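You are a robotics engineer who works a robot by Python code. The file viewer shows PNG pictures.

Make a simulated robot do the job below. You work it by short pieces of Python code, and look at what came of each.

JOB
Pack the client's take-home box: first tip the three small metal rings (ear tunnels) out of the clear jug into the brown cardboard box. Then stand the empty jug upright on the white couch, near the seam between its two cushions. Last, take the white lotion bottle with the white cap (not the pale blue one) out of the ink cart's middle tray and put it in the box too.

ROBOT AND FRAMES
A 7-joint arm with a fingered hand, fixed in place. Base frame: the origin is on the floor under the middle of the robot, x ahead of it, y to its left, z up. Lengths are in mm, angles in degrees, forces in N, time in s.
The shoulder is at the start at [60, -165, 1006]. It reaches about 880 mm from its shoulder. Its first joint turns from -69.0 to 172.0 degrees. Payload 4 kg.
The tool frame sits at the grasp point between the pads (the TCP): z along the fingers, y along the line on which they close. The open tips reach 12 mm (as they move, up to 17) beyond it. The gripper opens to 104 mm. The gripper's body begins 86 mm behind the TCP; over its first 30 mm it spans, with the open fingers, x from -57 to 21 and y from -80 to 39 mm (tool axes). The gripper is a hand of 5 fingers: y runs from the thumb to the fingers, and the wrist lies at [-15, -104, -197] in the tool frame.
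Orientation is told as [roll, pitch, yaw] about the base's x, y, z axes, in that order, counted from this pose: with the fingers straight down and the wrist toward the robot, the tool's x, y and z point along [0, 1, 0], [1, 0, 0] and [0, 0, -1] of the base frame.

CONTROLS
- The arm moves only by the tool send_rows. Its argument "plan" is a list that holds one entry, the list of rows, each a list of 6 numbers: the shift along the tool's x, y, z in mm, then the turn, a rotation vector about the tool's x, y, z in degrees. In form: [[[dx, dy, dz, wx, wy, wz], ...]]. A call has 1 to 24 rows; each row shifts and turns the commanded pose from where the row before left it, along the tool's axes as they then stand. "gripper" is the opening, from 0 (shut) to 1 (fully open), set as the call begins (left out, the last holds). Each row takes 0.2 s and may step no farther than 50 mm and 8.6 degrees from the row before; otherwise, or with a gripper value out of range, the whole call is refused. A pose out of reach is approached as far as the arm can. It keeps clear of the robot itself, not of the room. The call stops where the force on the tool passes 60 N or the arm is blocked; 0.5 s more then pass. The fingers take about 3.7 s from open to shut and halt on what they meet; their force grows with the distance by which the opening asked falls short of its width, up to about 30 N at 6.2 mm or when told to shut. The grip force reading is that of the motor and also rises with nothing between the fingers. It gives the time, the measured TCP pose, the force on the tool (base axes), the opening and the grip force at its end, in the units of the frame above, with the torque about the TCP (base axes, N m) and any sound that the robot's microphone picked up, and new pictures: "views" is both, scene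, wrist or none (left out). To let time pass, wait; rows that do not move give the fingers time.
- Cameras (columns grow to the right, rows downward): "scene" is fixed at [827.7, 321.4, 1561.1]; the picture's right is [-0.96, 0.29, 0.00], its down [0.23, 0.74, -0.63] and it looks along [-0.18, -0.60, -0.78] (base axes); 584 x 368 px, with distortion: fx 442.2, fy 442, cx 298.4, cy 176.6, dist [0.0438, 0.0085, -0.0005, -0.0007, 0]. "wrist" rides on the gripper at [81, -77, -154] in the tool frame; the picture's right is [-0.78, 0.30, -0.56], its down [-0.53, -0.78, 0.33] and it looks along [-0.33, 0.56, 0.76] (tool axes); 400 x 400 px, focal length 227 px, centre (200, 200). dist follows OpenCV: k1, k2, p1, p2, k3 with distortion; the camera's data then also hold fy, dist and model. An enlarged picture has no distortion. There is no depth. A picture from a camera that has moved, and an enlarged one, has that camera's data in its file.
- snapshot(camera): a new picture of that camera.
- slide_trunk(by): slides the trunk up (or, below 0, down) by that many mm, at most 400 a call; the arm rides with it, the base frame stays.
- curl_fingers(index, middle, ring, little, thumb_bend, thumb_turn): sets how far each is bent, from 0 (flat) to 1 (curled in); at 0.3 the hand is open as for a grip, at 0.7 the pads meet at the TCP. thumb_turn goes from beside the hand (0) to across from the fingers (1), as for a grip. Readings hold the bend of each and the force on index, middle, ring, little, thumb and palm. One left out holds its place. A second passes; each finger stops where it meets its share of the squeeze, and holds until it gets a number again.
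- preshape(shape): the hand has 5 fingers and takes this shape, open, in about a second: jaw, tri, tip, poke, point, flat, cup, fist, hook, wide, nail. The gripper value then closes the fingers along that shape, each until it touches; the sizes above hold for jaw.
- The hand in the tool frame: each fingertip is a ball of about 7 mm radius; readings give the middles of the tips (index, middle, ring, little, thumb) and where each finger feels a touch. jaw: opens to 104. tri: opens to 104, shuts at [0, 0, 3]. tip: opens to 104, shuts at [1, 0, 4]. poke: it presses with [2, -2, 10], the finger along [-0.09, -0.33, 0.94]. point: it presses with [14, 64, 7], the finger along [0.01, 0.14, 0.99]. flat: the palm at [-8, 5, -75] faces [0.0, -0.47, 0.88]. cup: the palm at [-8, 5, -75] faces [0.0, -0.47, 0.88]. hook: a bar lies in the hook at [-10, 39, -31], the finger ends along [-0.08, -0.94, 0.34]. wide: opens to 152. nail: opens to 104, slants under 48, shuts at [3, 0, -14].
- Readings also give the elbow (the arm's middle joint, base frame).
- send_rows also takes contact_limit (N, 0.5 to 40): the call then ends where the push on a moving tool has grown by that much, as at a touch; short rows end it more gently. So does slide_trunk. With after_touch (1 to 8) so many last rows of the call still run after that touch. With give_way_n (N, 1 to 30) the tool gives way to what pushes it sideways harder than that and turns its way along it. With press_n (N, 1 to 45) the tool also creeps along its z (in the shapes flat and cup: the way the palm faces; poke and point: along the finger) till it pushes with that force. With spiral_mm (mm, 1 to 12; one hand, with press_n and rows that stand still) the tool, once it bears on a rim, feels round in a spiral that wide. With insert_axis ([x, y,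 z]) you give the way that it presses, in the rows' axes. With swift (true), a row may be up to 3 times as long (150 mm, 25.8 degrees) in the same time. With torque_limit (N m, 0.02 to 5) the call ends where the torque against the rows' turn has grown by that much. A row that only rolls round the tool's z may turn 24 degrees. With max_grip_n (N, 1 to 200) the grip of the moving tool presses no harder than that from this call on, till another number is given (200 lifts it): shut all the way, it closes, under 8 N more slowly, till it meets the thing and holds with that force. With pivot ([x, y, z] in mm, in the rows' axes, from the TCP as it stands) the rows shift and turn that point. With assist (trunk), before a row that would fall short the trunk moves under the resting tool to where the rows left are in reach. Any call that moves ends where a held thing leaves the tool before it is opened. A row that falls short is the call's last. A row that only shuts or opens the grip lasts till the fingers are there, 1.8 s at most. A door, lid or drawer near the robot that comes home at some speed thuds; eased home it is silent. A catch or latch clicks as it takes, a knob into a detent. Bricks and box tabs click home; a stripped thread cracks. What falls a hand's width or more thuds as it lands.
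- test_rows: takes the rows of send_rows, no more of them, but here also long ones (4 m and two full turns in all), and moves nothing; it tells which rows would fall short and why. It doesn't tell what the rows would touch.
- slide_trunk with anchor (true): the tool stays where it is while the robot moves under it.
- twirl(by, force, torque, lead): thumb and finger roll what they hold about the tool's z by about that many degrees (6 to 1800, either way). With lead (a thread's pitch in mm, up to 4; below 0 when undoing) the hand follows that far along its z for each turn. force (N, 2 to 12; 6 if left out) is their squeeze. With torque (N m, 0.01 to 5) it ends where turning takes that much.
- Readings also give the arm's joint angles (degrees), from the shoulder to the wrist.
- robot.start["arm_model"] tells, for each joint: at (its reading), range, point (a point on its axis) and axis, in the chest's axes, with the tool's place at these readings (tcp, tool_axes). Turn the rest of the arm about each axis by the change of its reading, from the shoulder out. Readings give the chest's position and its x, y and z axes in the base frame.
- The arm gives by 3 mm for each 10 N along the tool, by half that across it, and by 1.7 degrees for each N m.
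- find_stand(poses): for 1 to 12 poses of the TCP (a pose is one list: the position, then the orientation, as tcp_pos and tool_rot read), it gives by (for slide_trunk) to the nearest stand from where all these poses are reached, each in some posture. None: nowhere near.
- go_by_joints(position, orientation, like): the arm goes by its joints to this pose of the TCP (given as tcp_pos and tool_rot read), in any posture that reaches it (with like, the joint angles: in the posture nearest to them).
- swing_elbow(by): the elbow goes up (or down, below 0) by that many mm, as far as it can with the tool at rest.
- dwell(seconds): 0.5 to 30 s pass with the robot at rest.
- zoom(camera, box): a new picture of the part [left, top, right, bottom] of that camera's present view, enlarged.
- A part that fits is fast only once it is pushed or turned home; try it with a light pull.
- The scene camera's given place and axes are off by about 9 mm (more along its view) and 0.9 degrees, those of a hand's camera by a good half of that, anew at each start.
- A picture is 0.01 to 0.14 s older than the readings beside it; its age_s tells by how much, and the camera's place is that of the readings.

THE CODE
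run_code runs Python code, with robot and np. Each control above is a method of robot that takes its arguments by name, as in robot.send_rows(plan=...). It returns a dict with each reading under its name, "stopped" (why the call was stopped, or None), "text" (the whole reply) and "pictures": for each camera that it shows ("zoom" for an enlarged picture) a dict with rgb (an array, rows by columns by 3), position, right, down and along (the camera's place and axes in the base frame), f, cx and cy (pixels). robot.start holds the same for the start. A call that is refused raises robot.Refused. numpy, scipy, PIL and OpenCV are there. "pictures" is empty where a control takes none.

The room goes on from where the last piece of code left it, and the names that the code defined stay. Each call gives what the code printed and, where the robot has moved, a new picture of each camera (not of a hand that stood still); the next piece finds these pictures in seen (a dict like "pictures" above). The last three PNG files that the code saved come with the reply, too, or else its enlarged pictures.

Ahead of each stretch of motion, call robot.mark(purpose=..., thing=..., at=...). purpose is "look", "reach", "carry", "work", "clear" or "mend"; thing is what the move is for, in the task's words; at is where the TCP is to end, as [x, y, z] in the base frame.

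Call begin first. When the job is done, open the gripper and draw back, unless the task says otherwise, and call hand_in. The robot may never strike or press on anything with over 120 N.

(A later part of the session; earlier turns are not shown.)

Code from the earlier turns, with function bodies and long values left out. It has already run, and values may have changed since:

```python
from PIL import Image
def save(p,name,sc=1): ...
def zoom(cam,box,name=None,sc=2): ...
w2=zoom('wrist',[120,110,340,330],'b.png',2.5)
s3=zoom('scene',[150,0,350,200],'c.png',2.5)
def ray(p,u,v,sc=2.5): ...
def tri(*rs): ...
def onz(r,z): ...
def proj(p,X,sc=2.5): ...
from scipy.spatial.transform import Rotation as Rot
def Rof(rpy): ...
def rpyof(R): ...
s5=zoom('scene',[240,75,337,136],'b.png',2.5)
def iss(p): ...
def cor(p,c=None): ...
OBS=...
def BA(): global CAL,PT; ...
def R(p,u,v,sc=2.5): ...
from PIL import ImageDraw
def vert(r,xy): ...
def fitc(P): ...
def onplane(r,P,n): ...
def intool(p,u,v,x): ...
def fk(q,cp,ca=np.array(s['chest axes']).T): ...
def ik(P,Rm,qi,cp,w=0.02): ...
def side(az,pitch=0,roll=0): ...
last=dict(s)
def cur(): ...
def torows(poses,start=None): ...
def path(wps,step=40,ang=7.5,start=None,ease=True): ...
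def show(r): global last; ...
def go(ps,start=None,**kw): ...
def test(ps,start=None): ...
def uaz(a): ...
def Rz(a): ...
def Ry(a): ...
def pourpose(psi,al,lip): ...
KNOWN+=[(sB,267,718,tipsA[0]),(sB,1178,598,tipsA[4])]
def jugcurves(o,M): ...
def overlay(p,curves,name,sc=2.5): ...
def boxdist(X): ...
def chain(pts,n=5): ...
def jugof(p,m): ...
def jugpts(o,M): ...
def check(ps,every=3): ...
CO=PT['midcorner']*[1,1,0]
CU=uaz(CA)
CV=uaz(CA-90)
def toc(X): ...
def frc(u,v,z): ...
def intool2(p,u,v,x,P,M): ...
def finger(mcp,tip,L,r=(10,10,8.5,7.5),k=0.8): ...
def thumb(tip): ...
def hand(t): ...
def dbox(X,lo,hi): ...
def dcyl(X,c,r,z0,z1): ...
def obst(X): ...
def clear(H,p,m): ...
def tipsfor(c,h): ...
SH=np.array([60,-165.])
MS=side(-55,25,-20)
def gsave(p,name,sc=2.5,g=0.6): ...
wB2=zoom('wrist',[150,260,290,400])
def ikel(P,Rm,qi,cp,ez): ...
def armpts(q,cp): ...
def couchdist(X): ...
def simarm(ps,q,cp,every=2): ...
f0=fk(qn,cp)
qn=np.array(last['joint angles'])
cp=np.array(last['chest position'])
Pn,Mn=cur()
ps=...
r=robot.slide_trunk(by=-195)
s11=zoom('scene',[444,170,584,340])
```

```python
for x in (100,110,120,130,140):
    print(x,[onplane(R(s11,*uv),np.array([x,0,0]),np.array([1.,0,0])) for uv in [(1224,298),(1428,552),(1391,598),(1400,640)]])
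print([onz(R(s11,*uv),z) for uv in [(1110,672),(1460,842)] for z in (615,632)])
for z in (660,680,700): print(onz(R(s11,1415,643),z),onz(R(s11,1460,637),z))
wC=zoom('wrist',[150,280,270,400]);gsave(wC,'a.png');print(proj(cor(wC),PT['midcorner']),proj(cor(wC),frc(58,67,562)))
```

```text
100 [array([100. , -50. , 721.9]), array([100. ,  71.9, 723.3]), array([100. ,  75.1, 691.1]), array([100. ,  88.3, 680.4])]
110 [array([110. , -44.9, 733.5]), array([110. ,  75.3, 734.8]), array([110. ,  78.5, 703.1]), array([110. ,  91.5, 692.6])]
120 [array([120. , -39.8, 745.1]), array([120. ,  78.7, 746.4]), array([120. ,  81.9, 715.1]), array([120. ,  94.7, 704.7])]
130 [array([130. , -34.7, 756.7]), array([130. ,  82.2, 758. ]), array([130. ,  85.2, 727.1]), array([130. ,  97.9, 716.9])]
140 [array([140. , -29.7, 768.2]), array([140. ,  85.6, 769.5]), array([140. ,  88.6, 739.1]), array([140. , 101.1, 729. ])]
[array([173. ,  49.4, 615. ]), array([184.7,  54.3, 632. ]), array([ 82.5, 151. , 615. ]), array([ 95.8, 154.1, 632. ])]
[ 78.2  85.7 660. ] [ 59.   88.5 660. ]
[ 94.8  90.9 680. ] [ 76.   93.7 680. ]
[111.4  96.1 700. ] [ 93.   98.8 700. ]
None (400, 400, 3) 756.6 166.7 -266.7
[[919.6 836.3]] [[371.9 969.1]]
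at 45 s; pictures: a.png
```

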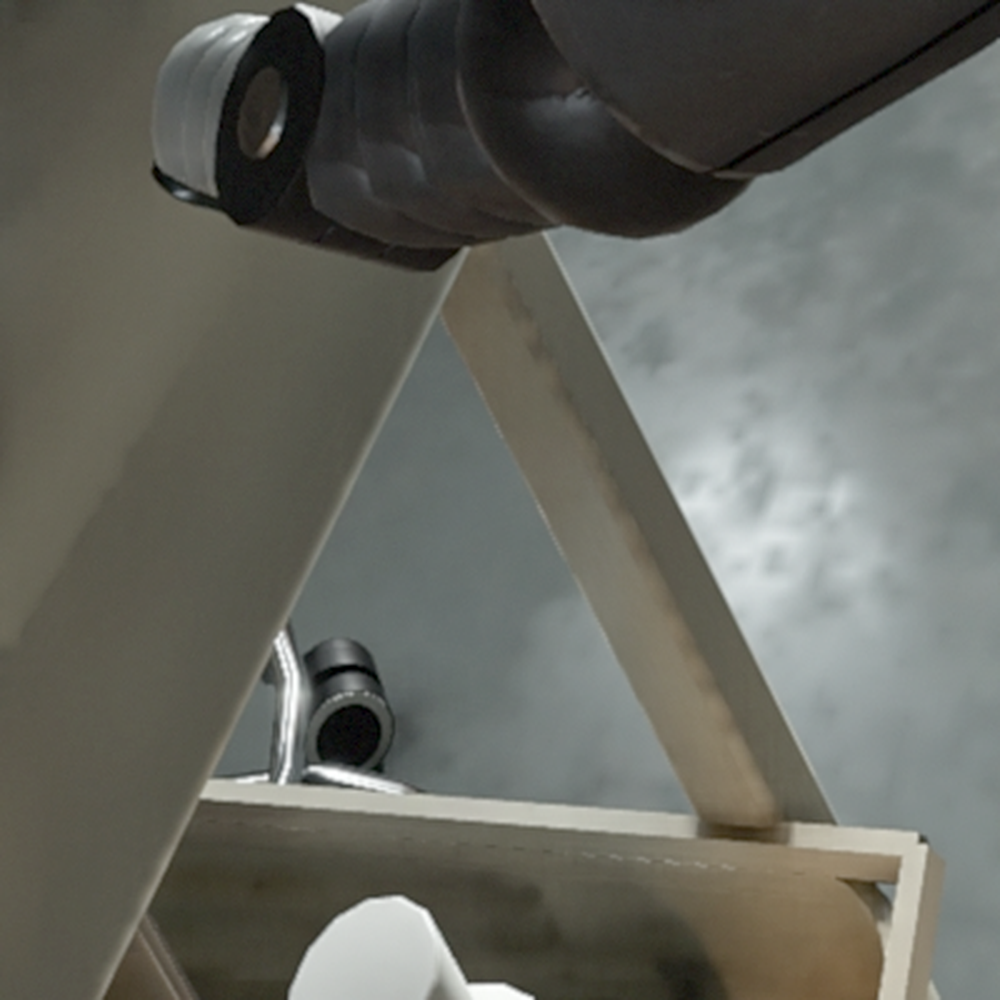

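```python
r=robot.slide_trunk(by=-70);show(r)
PS2=frc(80,-38,602)
r=go(path([(PS2,MS)],step=22,ang=4),gripper=0.36,views='both')
wD=r['pictures']['wrist'];gsave(wD,'a.png')
c=proj(cor(wD),frc(70,40,545),1)[0];print(c)
x0=int(np.clip(c[0]-80,0,240));y0=int(np.clip(c[1]-80,0,240))
wD2=zoom('wrist',[x0,y0,x0+160,y0+160]);gsave(wD2,'b.png')
s12=zoom('scene',[265,65,362,135]);gsave(s12,'c.png')
```

```text
stopped : None
time_s : 46.6
tcp_pos : [429.5, -782.5, 712.0]
tool_rot : [78.5, -29.7, -145.6]
ft_force : [0.2, 0.0, 0.6]
moment : [0.02, -0.05, -0.01]
gripper_width : 74.6
finger_force : 0.1
shape : wide
bend : [0.41, 0.41, 0.41, 0.42, 0.42, 0.99]
finger forces : [0.1, 0.0, 0.1, 0.0, 0.0, 0.0]
fingertips : [[6.2, 44.7, 4.0], [-10.6, 45.1, 3.7], [-28.5, 46.3, -0.4], [-43.0, 47.3, -13.9], [0.6, -46.1, 2.3]]
joint angles : [87.5, 9.8, 97.8, 81.7, -83.8, 17.2, 54.9]
elbow : [391.3, -238.5, 730.3]
trunk travel left (down, up) : [-239.0, 671.0]
chest position : [1.0, -1.4, 745.0]
stopped : None
time_s : 48.7
tcp_pos : [447.9, -797.7, 601.1]
tool_rot : [63.3, -18.1, -136.1]
ft_force : [-0.2, -0.1, -0.5]
moment : [0.02, -0.02, 0.01]
gripper_width : 55.2
finger_force : 0.0
shape : wide
bend : [0.49, 0.49, 0.49, 0.49, 0.49, 1.0]
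finger forces : [0.0, 0.0, 0.0, 0.1, 0.0, 0.0]
fingertips : [[5.5, 35.4, 4.6], [-10.3, 35.3, 4.5], [-27.0, 35.6, 0.3], [-42.2, 37.2, -11.8], [0.1, -35.2, 3.6]]
joint angles : [87.4, 14.3, 105.1, 74.7, -85.3, 6.0, 53.6]
elbow : [383.3, -269.6, 723.9]
joints allow a turn about the tool's z of : [290.0, 0.0]
trunk travel left (down, up) : [-239.0, 671.0]
chest position : [2.7, -2.8, 743.3]
[157.8 269.7]
None (400, 400, 3) 567.4 307.5 27.5
None (372, 584, 3) 2358.8 211.3 593.8
at 49 s; pictures: scene, wrist, a.png, b.png, c.png
```

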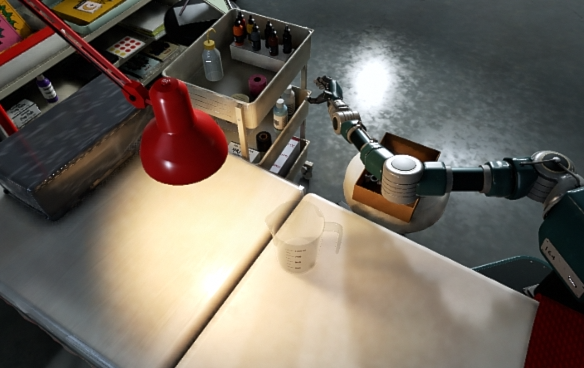

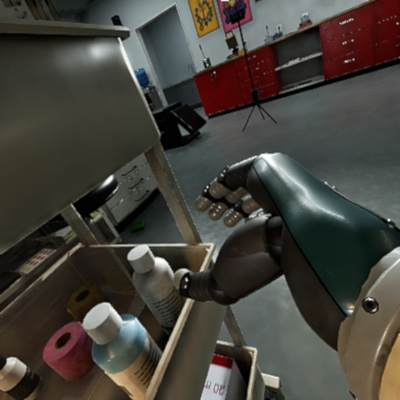

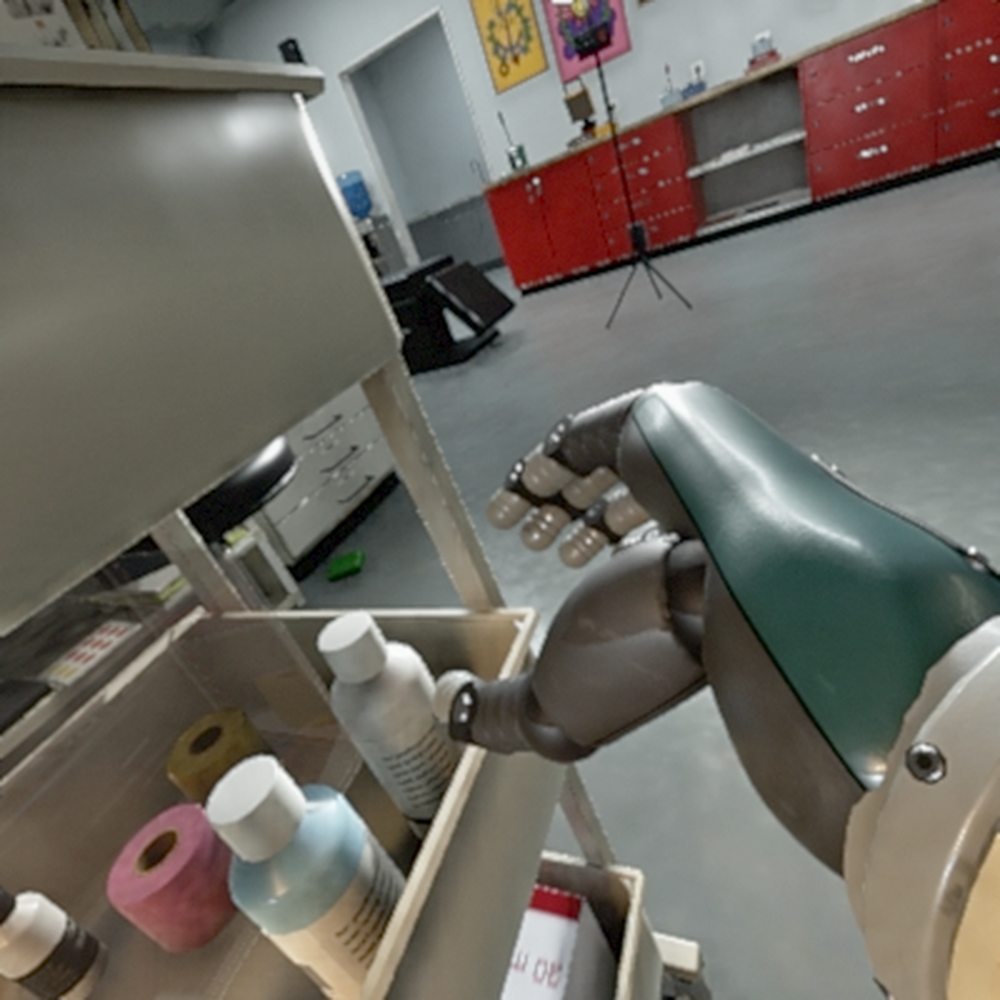

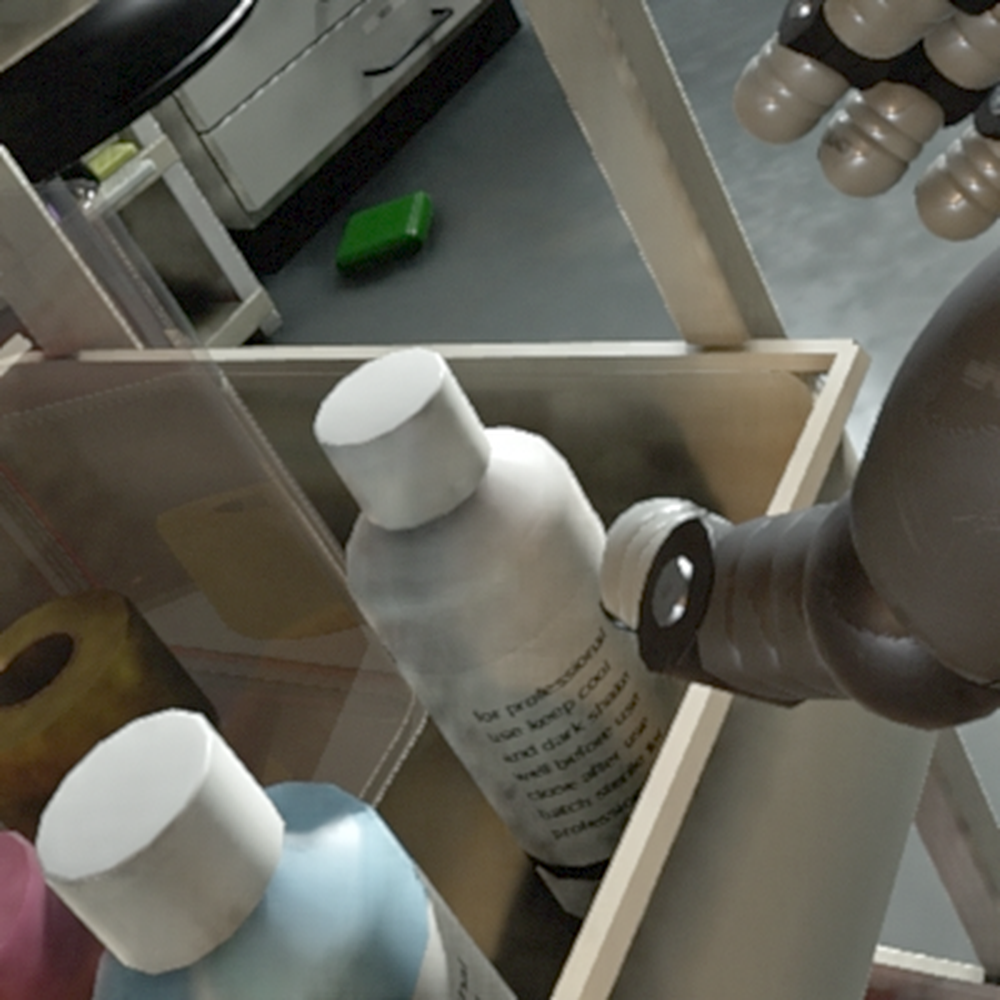

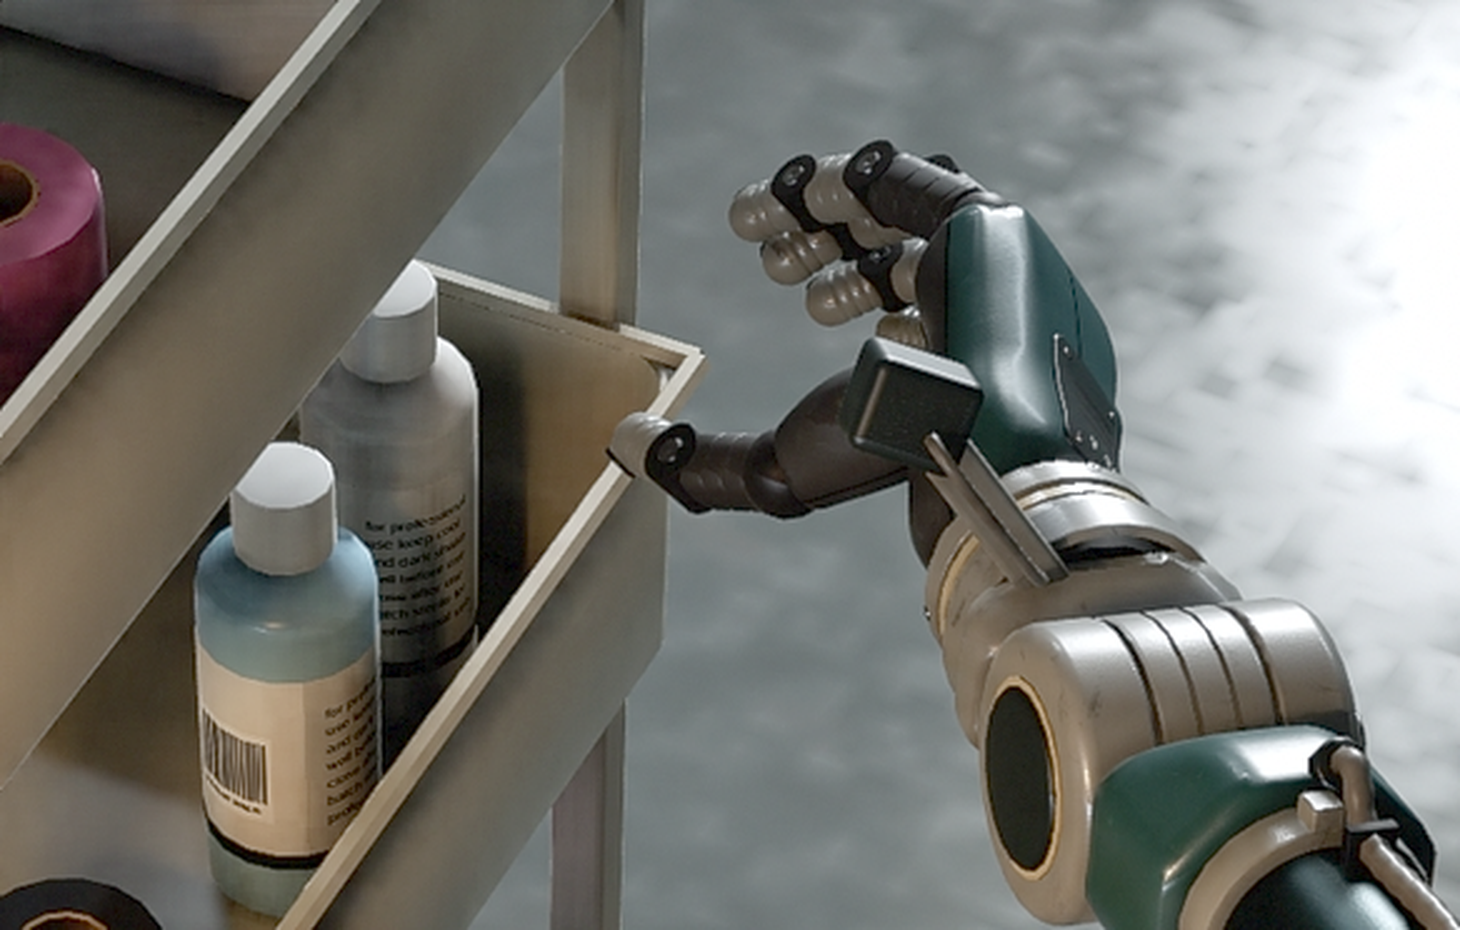

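```python
P2,M2=cur();tp=np.array(last['fingertips'])@M2.T+P2
print(proj(cor(s12),tp),proj(cor(wD2),tp))
KNOWN+=[(s12,755,214,tp[0]),(s12,788,258,tp[1]),(s12,832,298,tp[2]),(wD2,778,99,tp[0]),(wD2,863,154,tp[1]),(wD2,957,198,tp[2])]
OBS['midcorner']+=[(wD2,854,341),(wB2,729,708),(wC,922,834)]
OBS['wcap']=[(s5,719,181),(wD2,380,398),(wC,364,970)]
OBS['bcap']=[(s5,601,396),(wD2,123,795)]
OBS['post']=[(s12,617,326),(wD2,750,343),(wC,780,824),(wB2,640,692)]
BA()
for k in ('midcorner','wcap','bcap','post'): print(k,toc(PT[k]))
wD3=zoom('wrist',[0,200,200,400]);gsave(wD3,'a.png',g=0.5)
s13=zoom('scene',[205,95,302,160]);gsave(s13,'b.png',g=0.5)
gsave(w2,'c.png',g=0.5)
```

```text
[[760.5 207.3]
 [791.1 249. ]
 [835.4 291.6]
 [901.4 327.1]
 [644.7 436.3]] [[ 774.7   83.7]
 [ 853.4  136.9]
 [ 949.9  181.5]
 [1074.6  200.6]
 [ 652.3  544.7]]
cal [-4.53, -0.51, -6.64, 0.64, -0.16, -0.68, 0.3, 0.07, -6.96, -0.19, 0.52, 0.34] 13.58667326343687
A [ 662.7 -187.7  643.5] [0.2 1.  1.1]
B [ 692.2 -161.8  642.8] [0.2 0.4 0.6]
C [ 654.1 -149.2  643.4] [0.2 0.7 0.7]
box1 [ 445.  -397.3  569.8] [1.  1.7 1.5 0.7]
box2 [ 270.2 -570.6  568.8] [0.4 0.4]
tape [ 636.7 -748.7  479.8] [1.2 1.2]
midcorner [ 423.6 -879.6  524.7] [0.3 0.6 0.2 0.6 0.6]
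yellowcap [ 758.5 -858.3  800.2] [0.7 0.7]
box4 [ 319.4 -273.1  569.2] [0.5 1.2 1.1]
wcap [ 512.9 -880.3  566.4] [0.3 0.8 0.6]
bcap [ 559.1 -812.3  567.5] [0.3 0.3]
post [ 443.4 -895.4  525.9] [0.1 0.6 0.7 0.5]
midcorner [  2.2  -2.1 524.6]
wcap [ 60.8  65.2 566.3]
bcap [142.5  54.8 567.5]
post [  3.3  23.3 525.6]
None (400, 400, 3) 453.9 400.0 0.0
None (372, 584, 3) 2536.3 548.5 467.1
at 49 s; pictures: a.png, b.png, c.png
```

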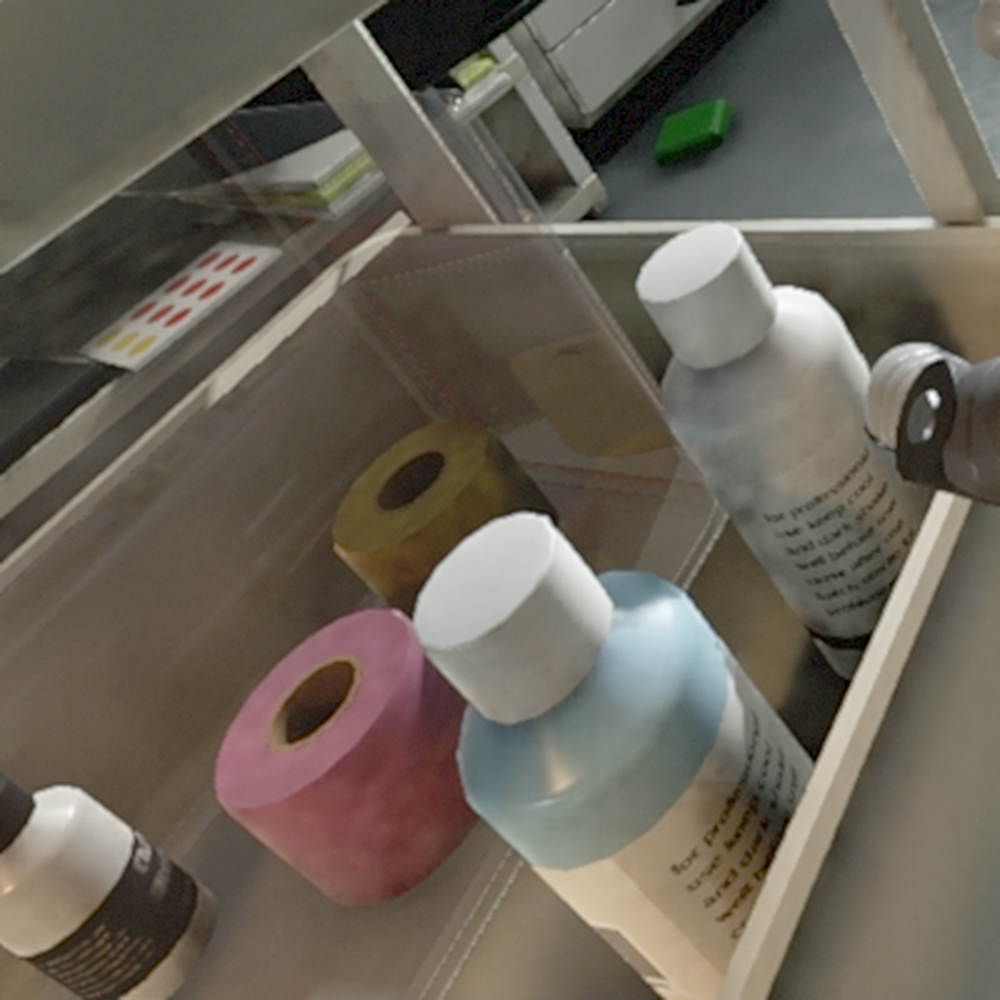

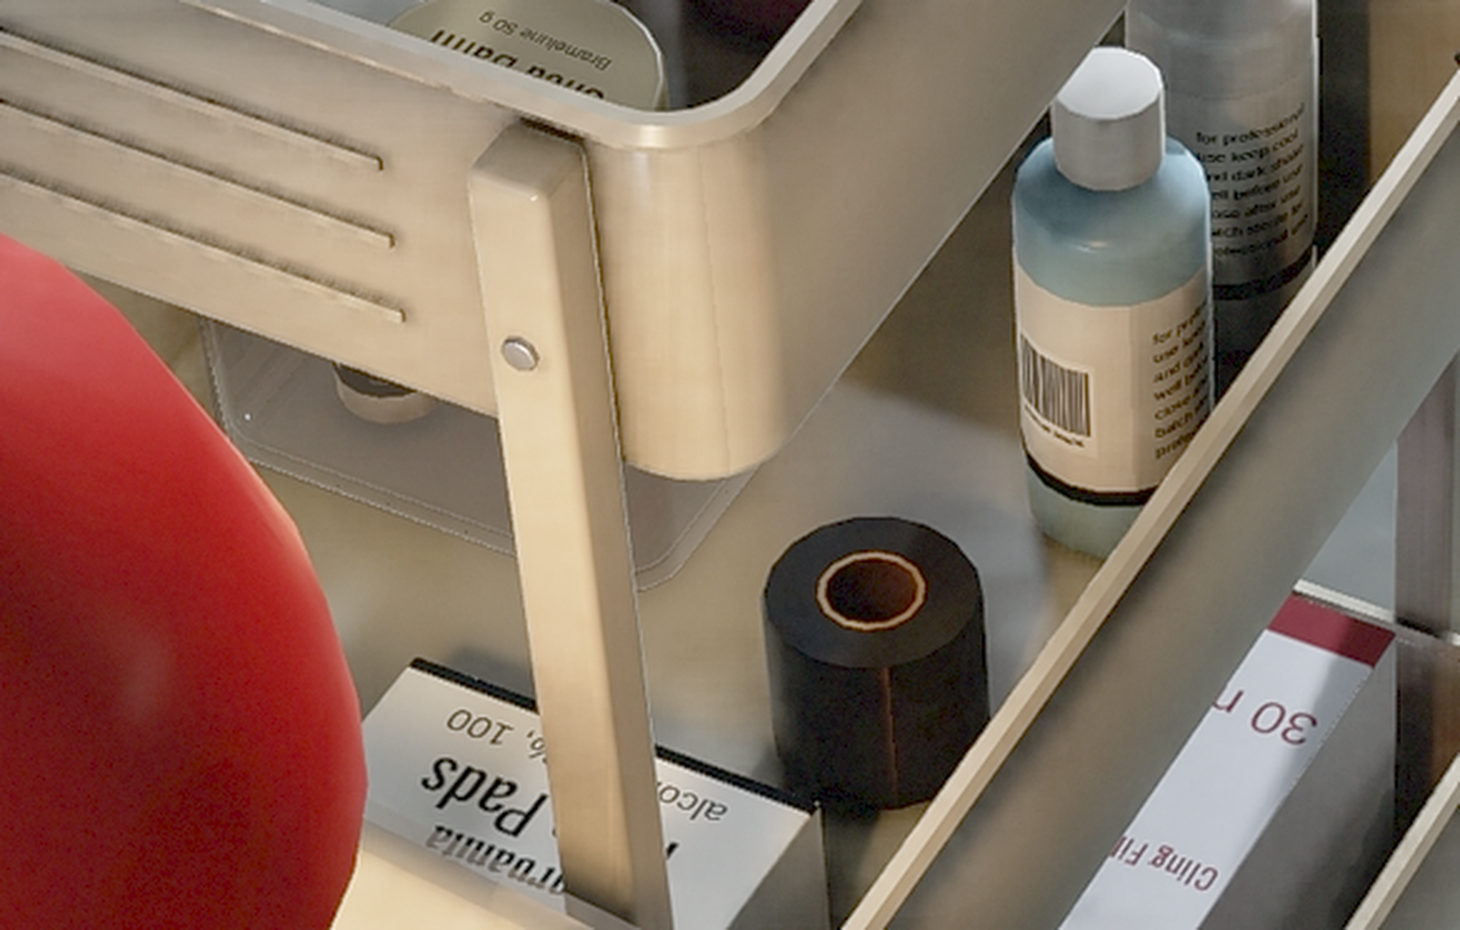

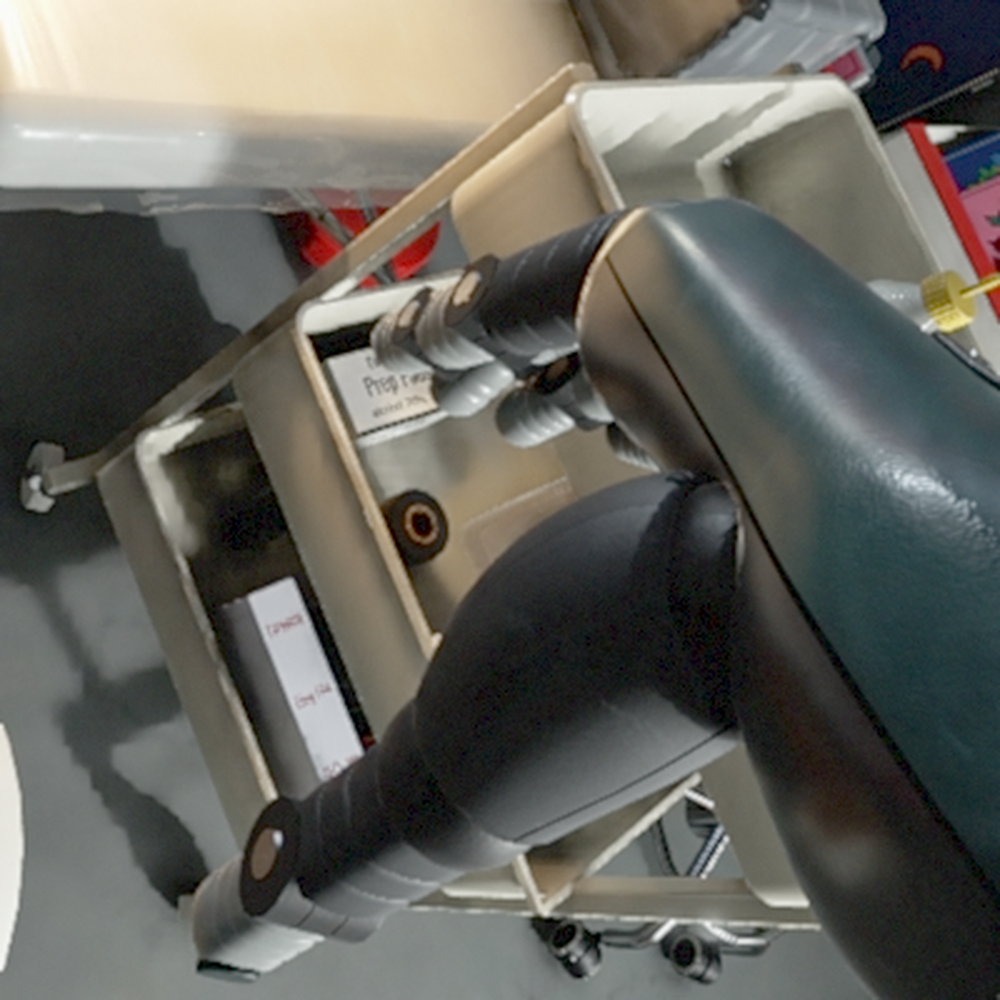

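```python
def edge2d(obs):
    A=[];b=[]
    for uv in obs:
        o,d=R(*uv);o=toc(o)[1:];d=np.array([d@CV,d[2]]);n=np.array([-d[1],d[0]])/np.linalg.norm(d);A.append(n);b.append(n@o)
    A=np.array(A);b=np.array(b);x=np.linalg.lstsq(A,b,rcond=None)[0];return x,A@x-b
print('ceil',edge2d([(s5,860,0),(s5,540,420),(wD3,385,2),(wD3,0,272),(wC,445,305),(wC,105,995),(wB2,497,660),(wB2,415,990)]))
print('toprim',edge2d([(s3,1027,138),(s5,590,0),(wD,320,68),(wD,5,57)]))
print('rim inner',edge2d([(s5,1057,260),(s5,580,928),(wD2,838,355),(wD2,552,998),(wB2,716,725),(wB2,675,998)]))
print('rim outer',edge2d([(s5,1075,258),(s5,602,928),(wD2,857,343),(wD2,590,998),(wB2,730,712),(wB2,695,998)]))
o,d=R(s5,610,897);print('floor',vert((o,d),PT['bcap'][:2]-d[:2]/np.linalg.norm(d[:2])*22))
o,d=R(s13,885,810);print('floor',vert((o,d),PT['tape'][:2]-d[:2]/np.linalg.norm(d[:2])*26.5))
print('bin',[toc(onz(R(*uv),429)) for uv in [(wD3,727,515),(wD3,683,590),(wD3,520,862),(wD3,437,997),(s13,680,570),(s13,755,470),(s13,228,455)]])
print('bintop',[toc(onplane(R(wD3,450,100),frc(0,v,0),CV)) for v in (100,110,120)],[toc(onplane(R(wD3,560,240),frc(0,v,0),CV)) for v in (100,110,120)])
print('post',[toc(onz(R(*uv),525)) for uv in [(wD2,685,343),(wC,697,820)]],[toc(onplane(R(*uv),frc(0,23,0),CV)) for uv in [(wD2,787,338),(wC,835,822)]])
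PROF=[(0,22),(3,24.3),(50,24.3),(100,24.3),(108,21),(114,13),(115,13.2),(138,13.2)]
def botcurves(o,M=np.eye(3)):
    t=np.linspace(0,2*np.pi,37);return [np.c_[r*np.cos(t),r*np.sin(t),0*t+z]@M.T+o for z,r in PROF]
cs=botcurves(PT['wcap']-[0,0,138])+botcurves(PT['bcap']-[0,0,138])
overlay(wD3,cs,'a.png');overlay(s5,cs,'b.png')
for n,a,b in [('iDIP',(s12,792,172),(wD2,800,10))]: print(n,M2.T@(tri(R(*a),R(*b))[0]-P2))
for n,u,v,x in [('iDIP',792,172,16),('iPIP',870,160,19),('tIP',671,447,10)]: print(n,intool2(s12,u,v,x,P2,M2))
Hh=hand(last['fingertips']);print([h[[4,9]] for h in Hh[:4]])
gsave(s12,'c.png');im=Image.open('c.png');d=ImageDraw.Draw(im)
for h in np.concatenate(Hh):
    X=M2@h[:3]+P2;c=proj(cor(s12),X)[0];rr=h[3]*2.5*s12['f']/np.dot(X-s12['position'],s12['along']);d.ellipse([c[0]-rr,c[1]-rr,c[0]+rr,c[1]+rr],outline='lime')
im.save('c.png')
```

```text
ceil (array([  1.5, 677. ]), array([-1. , -1.1,  0.3, -0.2,  0.4, -0.3,  0.8,  1. ]))
toprim (array([ -3. , 772.4]), array([-0.7,  0.7, -0.9,  0.9]))
rim inner (array([  1.5, 524.2]), array([-0.1, -1.6,  0.8, -0. ,  0.6,  0.4]))
rim outer (array([ -2.1, 523. ]), array([-0.7, -1.5, -0.2,  1.2, -0.1,  1.2]))
floor (array([ 566.3, -791.4,  430.3]), np.float64(2.0750753072950516))
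floor (array([ 642.9, -722.9,  431.3]), np.float64(1.507037639433022))
bin [array([ 41.8, 145.2, 429. ]), array([ 68.9, 145.1, 429. ]), array([146.8, 146. , 429. ]), array([177., 147., 429.]), array([212.1, 145. , 429. ]), array([172.1, 145.3, 429. ]), array([225.5, 270.2, 429. ])]
bintop [array([ 67.1, 100. , 622.5]), array([ 60.9, 110. , 618.6]), array([ 54.8, 120. , 614.6])] [array([ 64.1, 100. , 576.3]), array([ 57.8, 110. , 570.3]), array([ 51.5, 120. , 564.4])]
post [array([  2.5,  40.3, 525. ]), array([  2.5,  40.8, 525. ])] [array([-10.8,  23. , 513.9]), array([-10.9,  23. , 508.8])]
iDIP [12.3 42.4 -7.1]
iDIP [ 16.   39.4 -11.9]
iPIP [ 19.   41.  -39.2]
tIP [ 10.  -44.4 -19.3]
[array([[  9.2,  44.3, -35.8,  10. ],
       [  7.4,  42.4, -10.9,   8.5]]), array([[-10.2,  55.9, -35.4,  10. ],
       [-10.2,  48.9,  -7.2,   8.5]]), array([[-28.5,  50.8, -39.5,  10. ],
       [-27.8,  46.4, -12.9,   8.5]]), array([[-44.6,  39. , -50.4,   9. ],
       [-43.4,  40.6, -27.5,   8. ]])]
at 49 s; pictures: a.png, b.png, c.png
```

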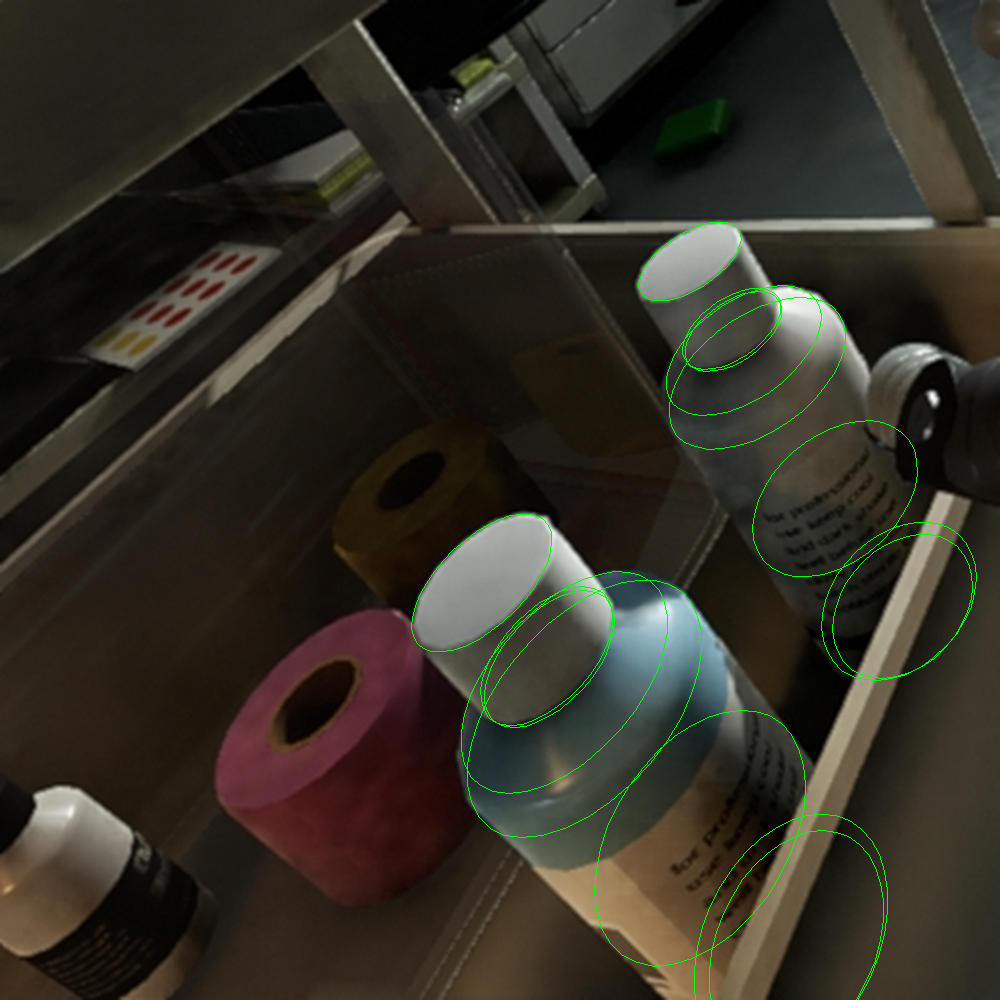

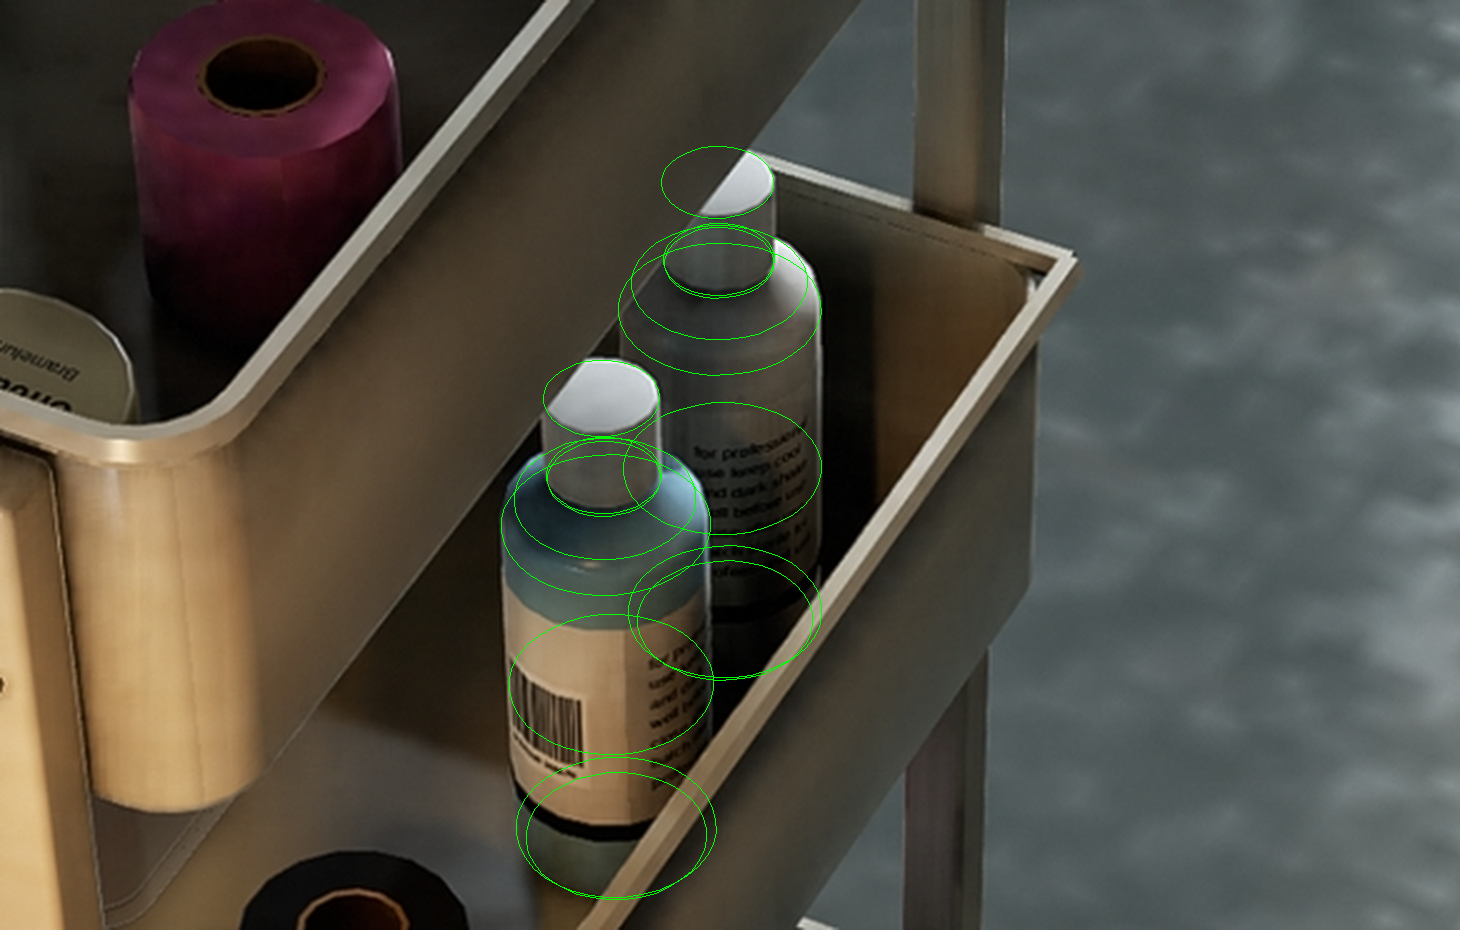

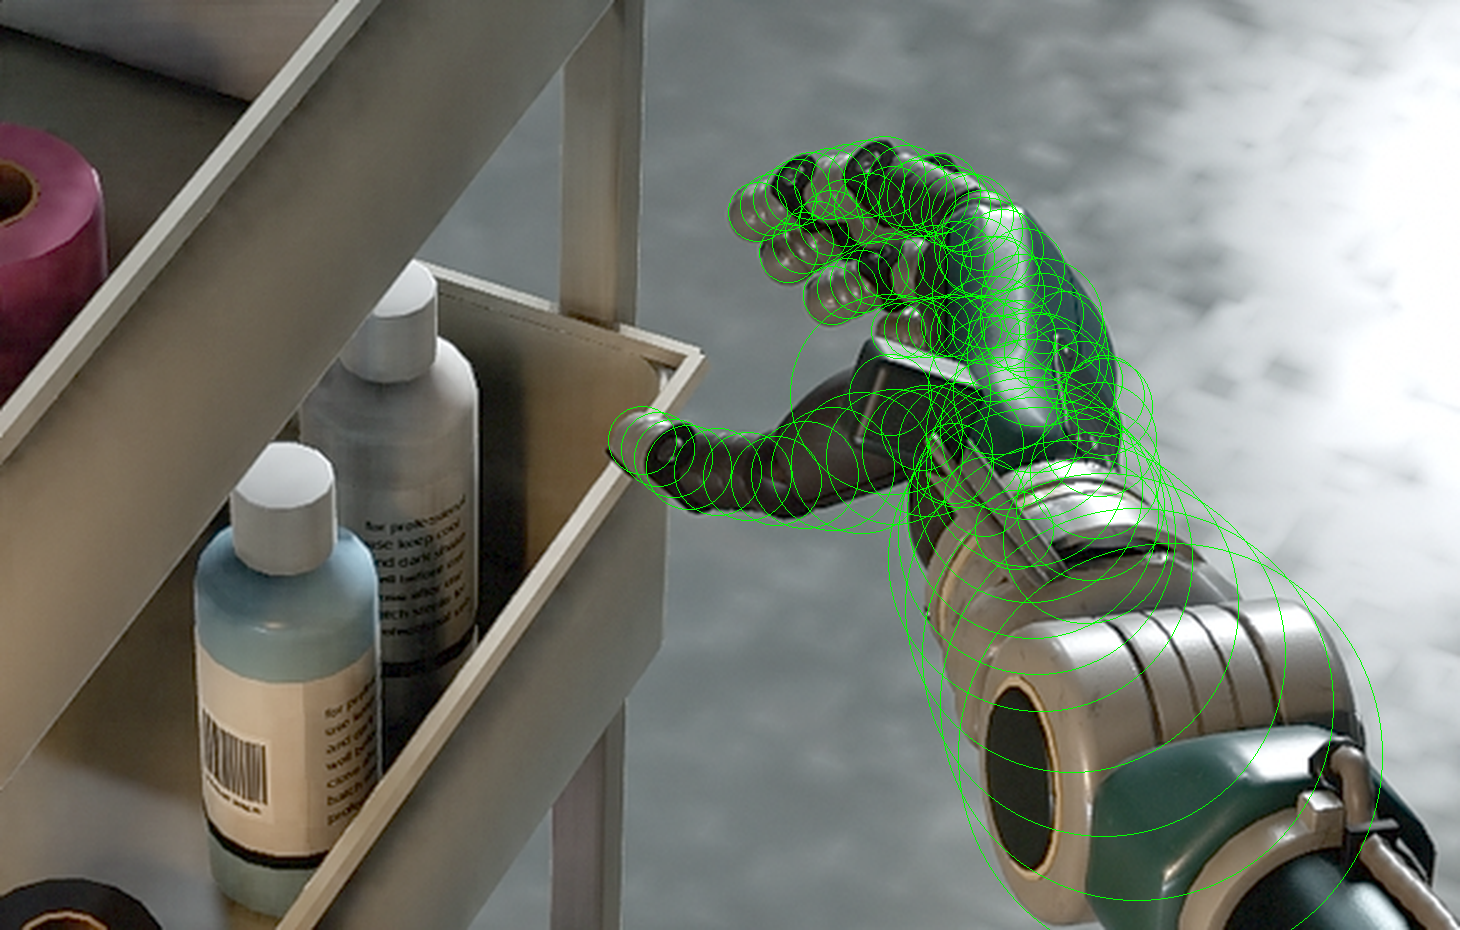

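```python
G=dict(w=[60.8,65.2],b=[142.5,54.8],top=566.7,rim=525,ceil=676)
PZ=np.array([0,3,102,109,115,115.1,137]);PR=np.array([22,24.3,24.3,21,13,13.1,13.1])
zz=np.unique(np.r_[np.linspace(0,137,70),PZ]);PP=np.c_[np.interp(zz,PZ,PR),zz];PP=np.r_[PP,np.c_[np.linspace(0,13,8),[137]*8],np.c_[np.linspace(13,21,8),np.linspace(115,109,8)]]
def dbot(X,c):
    q=np.c_[np.hypot(X[:,0]-c[0],X[:,1]-c[1]),X[:,2]-(G['top']-137)]
    d=np.linalg.norm(q[:,None]-PP[None],axis=2).min(1);ins=(q[:,1]<137)&(q[:,0]<np.interp(q[:,1],PZ,PR));return np.where(ins,-d,d)
def obst(X):
    X=X-CO;X=np.c_[X@CU,X@CV,X[:,2]]
    return dict(rim=dbox(X,(0,-4,425),(410,4,G['rim'])),end=dbox(X,(1,0,425),(9,300,G['rim'])),post=dbox(X,(-12,23,0),(3,41,772)),ceil=np.minimum(dbox(X,(0,1,G['ceil']),(410,300,773)),dbox(X,(0,-5,765),(410,300,774))),
      blue=dbot(X,G['b']),bin=dbox(X,(30,135,425),(230,280,610)),body=dbot(X,G['w']))
def grasppose(az,pit,ro,c):
    m=side(az,pit,ro);t=np.array([[5.7,c+20.6,4.6],[-10.5,c+20.6,4.5],[0,c-21.6,3.6]])@m.T
    fm=(t[0]+t[1])/2;ctr=(fm+t[2])/2;p=frc(*G['w'],0)-ctr;p[2]=G['top']-9.3-fm[2];return p,m,t+p
def tipsfor(c,h,hr=None):
    hr=h if hr is None else hr
    return [(5.7,c+h,4.6),(-10.5,c+h,4.5),(-27,c+hr,0.3),(-42.2,c+hr+2,-12),(0,c-h,3.6)]
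for c in (0,12):
    H=np.concatenate(hand(tipsfor(c,27)));res=[]
    for az in range(-66,-39,3):
      for pit in range(12,36,4):
        for ro in (-4,-8,-12,-16):
            p,m,t=grasppose(az,pit,ro,c)
            w=p+m@[-15,-104,-197];D=np.linalg.norm(w[:2]-SH)
            if D>647: continue
            cl=clear(H,p,m)
            res.append((min(v for k,v in cl.items() if k!='body'),az,pit,ro,round(D),round(w[2]),t[:,2],cl))
    for ro in (-4,-8,-12,-16):
        print(c,ro)
        for x in sorted([x for x in res if x[3]==ro],key=lambda x:-x[0])[:2]: print('  ',x)
```

```text
0 -4
   (0.7, -51, 20, -4, 645, 606, array([565. , 549.8, 557.2]), {'rim': 0.7, 'end': 12.7, 'post': 2.4, 'ceil': 27.8, 'blue': 18.2, 'bin': 57.6, 'body': 0.9})
   (-0.2, -48, 20, -4, 640, 606, array([565. , 549.8, 557.2]), {'rim': 1.2, 'end': 10.9, 'post': -0.2, 'ceil': 33.4, 'blue': 20.1, 'bin': 59.0, 'body': 0.9})
0 -8
   (1.7, -51, 20, -8, 642, 598, array([564.9, 549.9, 554.4]), {'rim': 2.1, 'end': 11.1, 'post': 1.7, 'ceil': 29.1, 'blue': 18.5, 'bin': 58.2, 'body': 2.3})
   (1.5, -51, 24, -8, 646, 612, array([564.7, 550.1, 554.6]), {'rim': 5.4, 'end': 12.6, 'post': 1.5, 'ceil': 20.1, 'blue': 18.4, 'bin': 58.4, 'body': 3.1})
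0 -12
   (3.4, -54, 20, -12, 645, 590, array([564.8, 550. , 551.7]), {'rim': 3.4, 'end': 11.5, 'post': 4.0, 'ceil': 24.1, 'blue': 17.1, 'bin': 57.5, 'body': 3.6})
   (1.4, -51, 20, -12, 640, 590, array([564.8, 550. , 551.7]), {'rim': 3.7, 'end': 9.3, 'post': 1.4, 'ceil': 30.6, 'blue': 17.9, 'bin': 58.9, 'body': 3.6})
0 -16
   (3.8, -54, 20, -16, 643, 583, array([564.7, 550.1, 549. ]), {'rim': 5.1, 'end': 10.2, 'post': 3.8, 'ceil': 26.4, 'blue': 15.4, 'bin': 58.2, 'body': 1.5})
   (3.4, -54, 24, -16, 646, 597, array([564.5, 550.3, 549.3]), {'rim': 8.0, 'end': 12.1, 'post': 3.4, 'ceil': 17.5, 'blue': 16.3, 'bin': 58.6, 'body': 1.8})
12 -4
   (4.5, -48, 24, -4, 643, 619, array([564.8, 550. , 557.3]), {'rim': 4.5, 'end': 15.1, 'post': 6.0, 'ceil': 22.9, 'blue': 17.7, 'bin': 59.0, 'body': 1.8})
   (3.5, -45, 24, -4, 637, 619, array([564.8, 550. , 557.3]), {'rim': 4.8, 'end': 14.1, 'post': 3.5, 'ceil': 28.7, 'blue': 19.7, 'bin': 59.9, 'body': 1.8})
12 -8
   (5.4, -48, 24, -8, 640, 611, array([564.7, 550.1, 554.6]), {'rim': 5.4, 'end': 13.9, 'post': 5.4, 'ceil': 25.2, 'blue': 18.1, 'bin': 59.8, 'body': 3.1})
   (5.2, -48, 28, -8, 644, 624, array([564.5, 550.3, 554.8]), {'rim': 8.4, 'end': 14.6, 'post': 5.2, 'ceil': 15.6, 'blue': 18.0, 'bin': 59.8, 'body': 4.0})
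12 -12
   (7.2, -51, 28, -12, 646, 616, array([564.4, 550.4, 552.2]), {'rim': 9.1, 'end': 14.2, 'post': 7.2, 'ceil': 12.0, 'blue': 16.6, 'bin': 59.4, 'body': 4.7})
   (6.2, -51, 24, -12, 642, 602, array([564.6, 550.2, 551.9]), {'rim': 6.2, 'end': 13.3, 'post': 7.5, 'ceil': 21.1, 'blue': 16.8, 'bin': 59.2, 'body': 4.3})
12 -16
   (7.3, -51, 24, -16, 639, 594, array([564.5, 550.3, 549.3]), {'rim': 7.5, 'end': 11.3, 'post': 7.3, 'ceil': 23.6, 'blue': 16.0, 'bin': 59.9, 'body': 1.8})
   (7.1, -51, 28, -16, 642, 608, array([564.3, 550.5, 549.6]), {'rim': 10.5, 'end': 12.4, 'post': 7.1, 'ceil': 15.0, 'blue': 17.0, 'bin': 59.3, 'body': 2.2})
at 49 s; pictures: none, as the robot has not moved
```

```python
CC=13
PB,MB,tB=grasppose(-51,26,-11,CC);CT=frc(*G['w'],G['top'])
HO=np.concatenate(hand(tipsfor(CC,27)));HC=np.concatenate(hand(tipsfor(CC,21,24)))
print(PB,toc(PB),clear(HO,PB,MB))
t=np.linspace(0,2*np.pi,16,endpoint=False)
BP=np.concatenate([np.c_[np.interp(z,PZ,PR)*np.cos(t),np.interp(z,PZ,PR)*np.sin(t),0*t+z-137] for z in np.r_[0,np.linspace(3,137,28)]])
def bpose(u,v,z,tau,yaw=0):
    Q=Rz(yaw)@Rot.from_rotvec(-CU*np.radians(tau)).as_matrix();c=frc(u,v,z);return c+Q@(PB-CT),Q@MB
def botof(p,m):
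    Q=m@MB.T;return p-Q@(PB-CT),Q
def allclear(p,m):
    c,Q=botof(p,m);X=BP@Q.T+c;d={'b_'+k:round(float(v.min()),1) for k,v in obst(X).items() if k!='body'};d.update({k:v for k,v in clear(HC,p,m).items() if k!='body'});return d
print(bpose(60,65,600,20)[1][:,2])
for tau in (10,20,28):
    print('tau',tau)
    for z in range(700,570,-15):
        print(z,' '.join('%4.0f'%min(allclear(*bpose(70,v,z,tau)).values()) for v in range(-80,70,10)))
```

```text
[ 519.9 -869.2  555.7] [ 73.8  63.1 555.7] {'rim': 7.2, 'end': 14.3, 'post': 8.2, 'ceil': 15.9, 'blue': 16.4, 'bin': 59.1, 'body': 4.4}
[ 0.6 -0.8 -0.1]
tau 10
700   51   42   32   22   13    5    0   -5  -14  -22  -29  -32  -36  -40  -43
685   42   36   31   29   22   16    6   -3  -11  -15  -19  -23  -26  -29  -33
670   34   25   18   14   12   10    9    4   -1   -6  -10  -13  -16  -18  -22
655   29   19    9    1   -2   -3   -2   -3   -3    4    3   -1   -3   -6  -10
640   29   19    9   -1   -4   -4   -4   -4   -4    2   12   13    9    6    3
625   29   19    9   -1   -4   -4   -4   -4   -4   -1    9   19   24   20   17
610   29   19    9   -1   -4   -4   -4   -4   -4   -2    6   16   24   22   20
595   29   19    9   -1   -4   -4   -4   -4   -4   -4    4   14   22   22   20
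580   29   19    9   -1   -4   -4   -4   -4   -4   -4    2    6    7    9   11
tau 20
700   44   34   25   16    6    0   -4   -8  -15  -23  -29  -32  -34  -37  -39
685   39   36   31   22   16   11    4   -4  -11  -15  -18  -21  -23  -25  -27
670   25   22   18   15   12    9    9    2   -1   -4   -7   -9  -11  -12  -13
655   12    8    4    1   -2   -3   -1    7   13   10    8    5    3    2    0
640    7   -3   -3   -2   -4   -3   -4    2   11   21   22   19   18   16    6
625    7   -3   -4   -4   -4   -4   -4   -2    6   16   24   25   23   16    6
610    7   -3   -4   -4   -4   -4   -4   -4    2   11   20   24   23   16    6
595    7   -3   -4   -4   -4   -4   -4   -4   -3    5   15   17   17   16    6
580    7   -3   -4   -4   -4   -4   -4   -4   -4    0    2    2    2    2    2
tau 28
700   36   27   18   10    1   -5   -8  -10  -17  -23  -30  -32  -34  -34  -36
685   40   34   26   17   10    7    2   -5  -11  -16  -18  -19  -20  -21  -22
670   27   22   17   14   14   17    8   -0   -1   -3   -4   -5   -7   -7   -9
655   14    9    4   -0    0    7   16   15   14   12   11    9    8    1   -9
640    1   -3   -2   -4   -4    0    9   17   24   25   26   21   11    1   -9
625   -4   -4   -4   -4   -4   -4    2   10   19   24   26   21   11    1   -9
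610   -4   -4   -4   -4   -4   -4   -4    4   12   21   25   21   11    1   -9
595   -4   -4   -4   -4   -4   -4   -4   -3    5   14   13   12   10    1   -9
580   -4   -4   -4   -4   -4   -4   -4   -4   -0   -0   -2   -3   -4   -6   -9
at 49 s; pictures: none, as the robot has not moved
```

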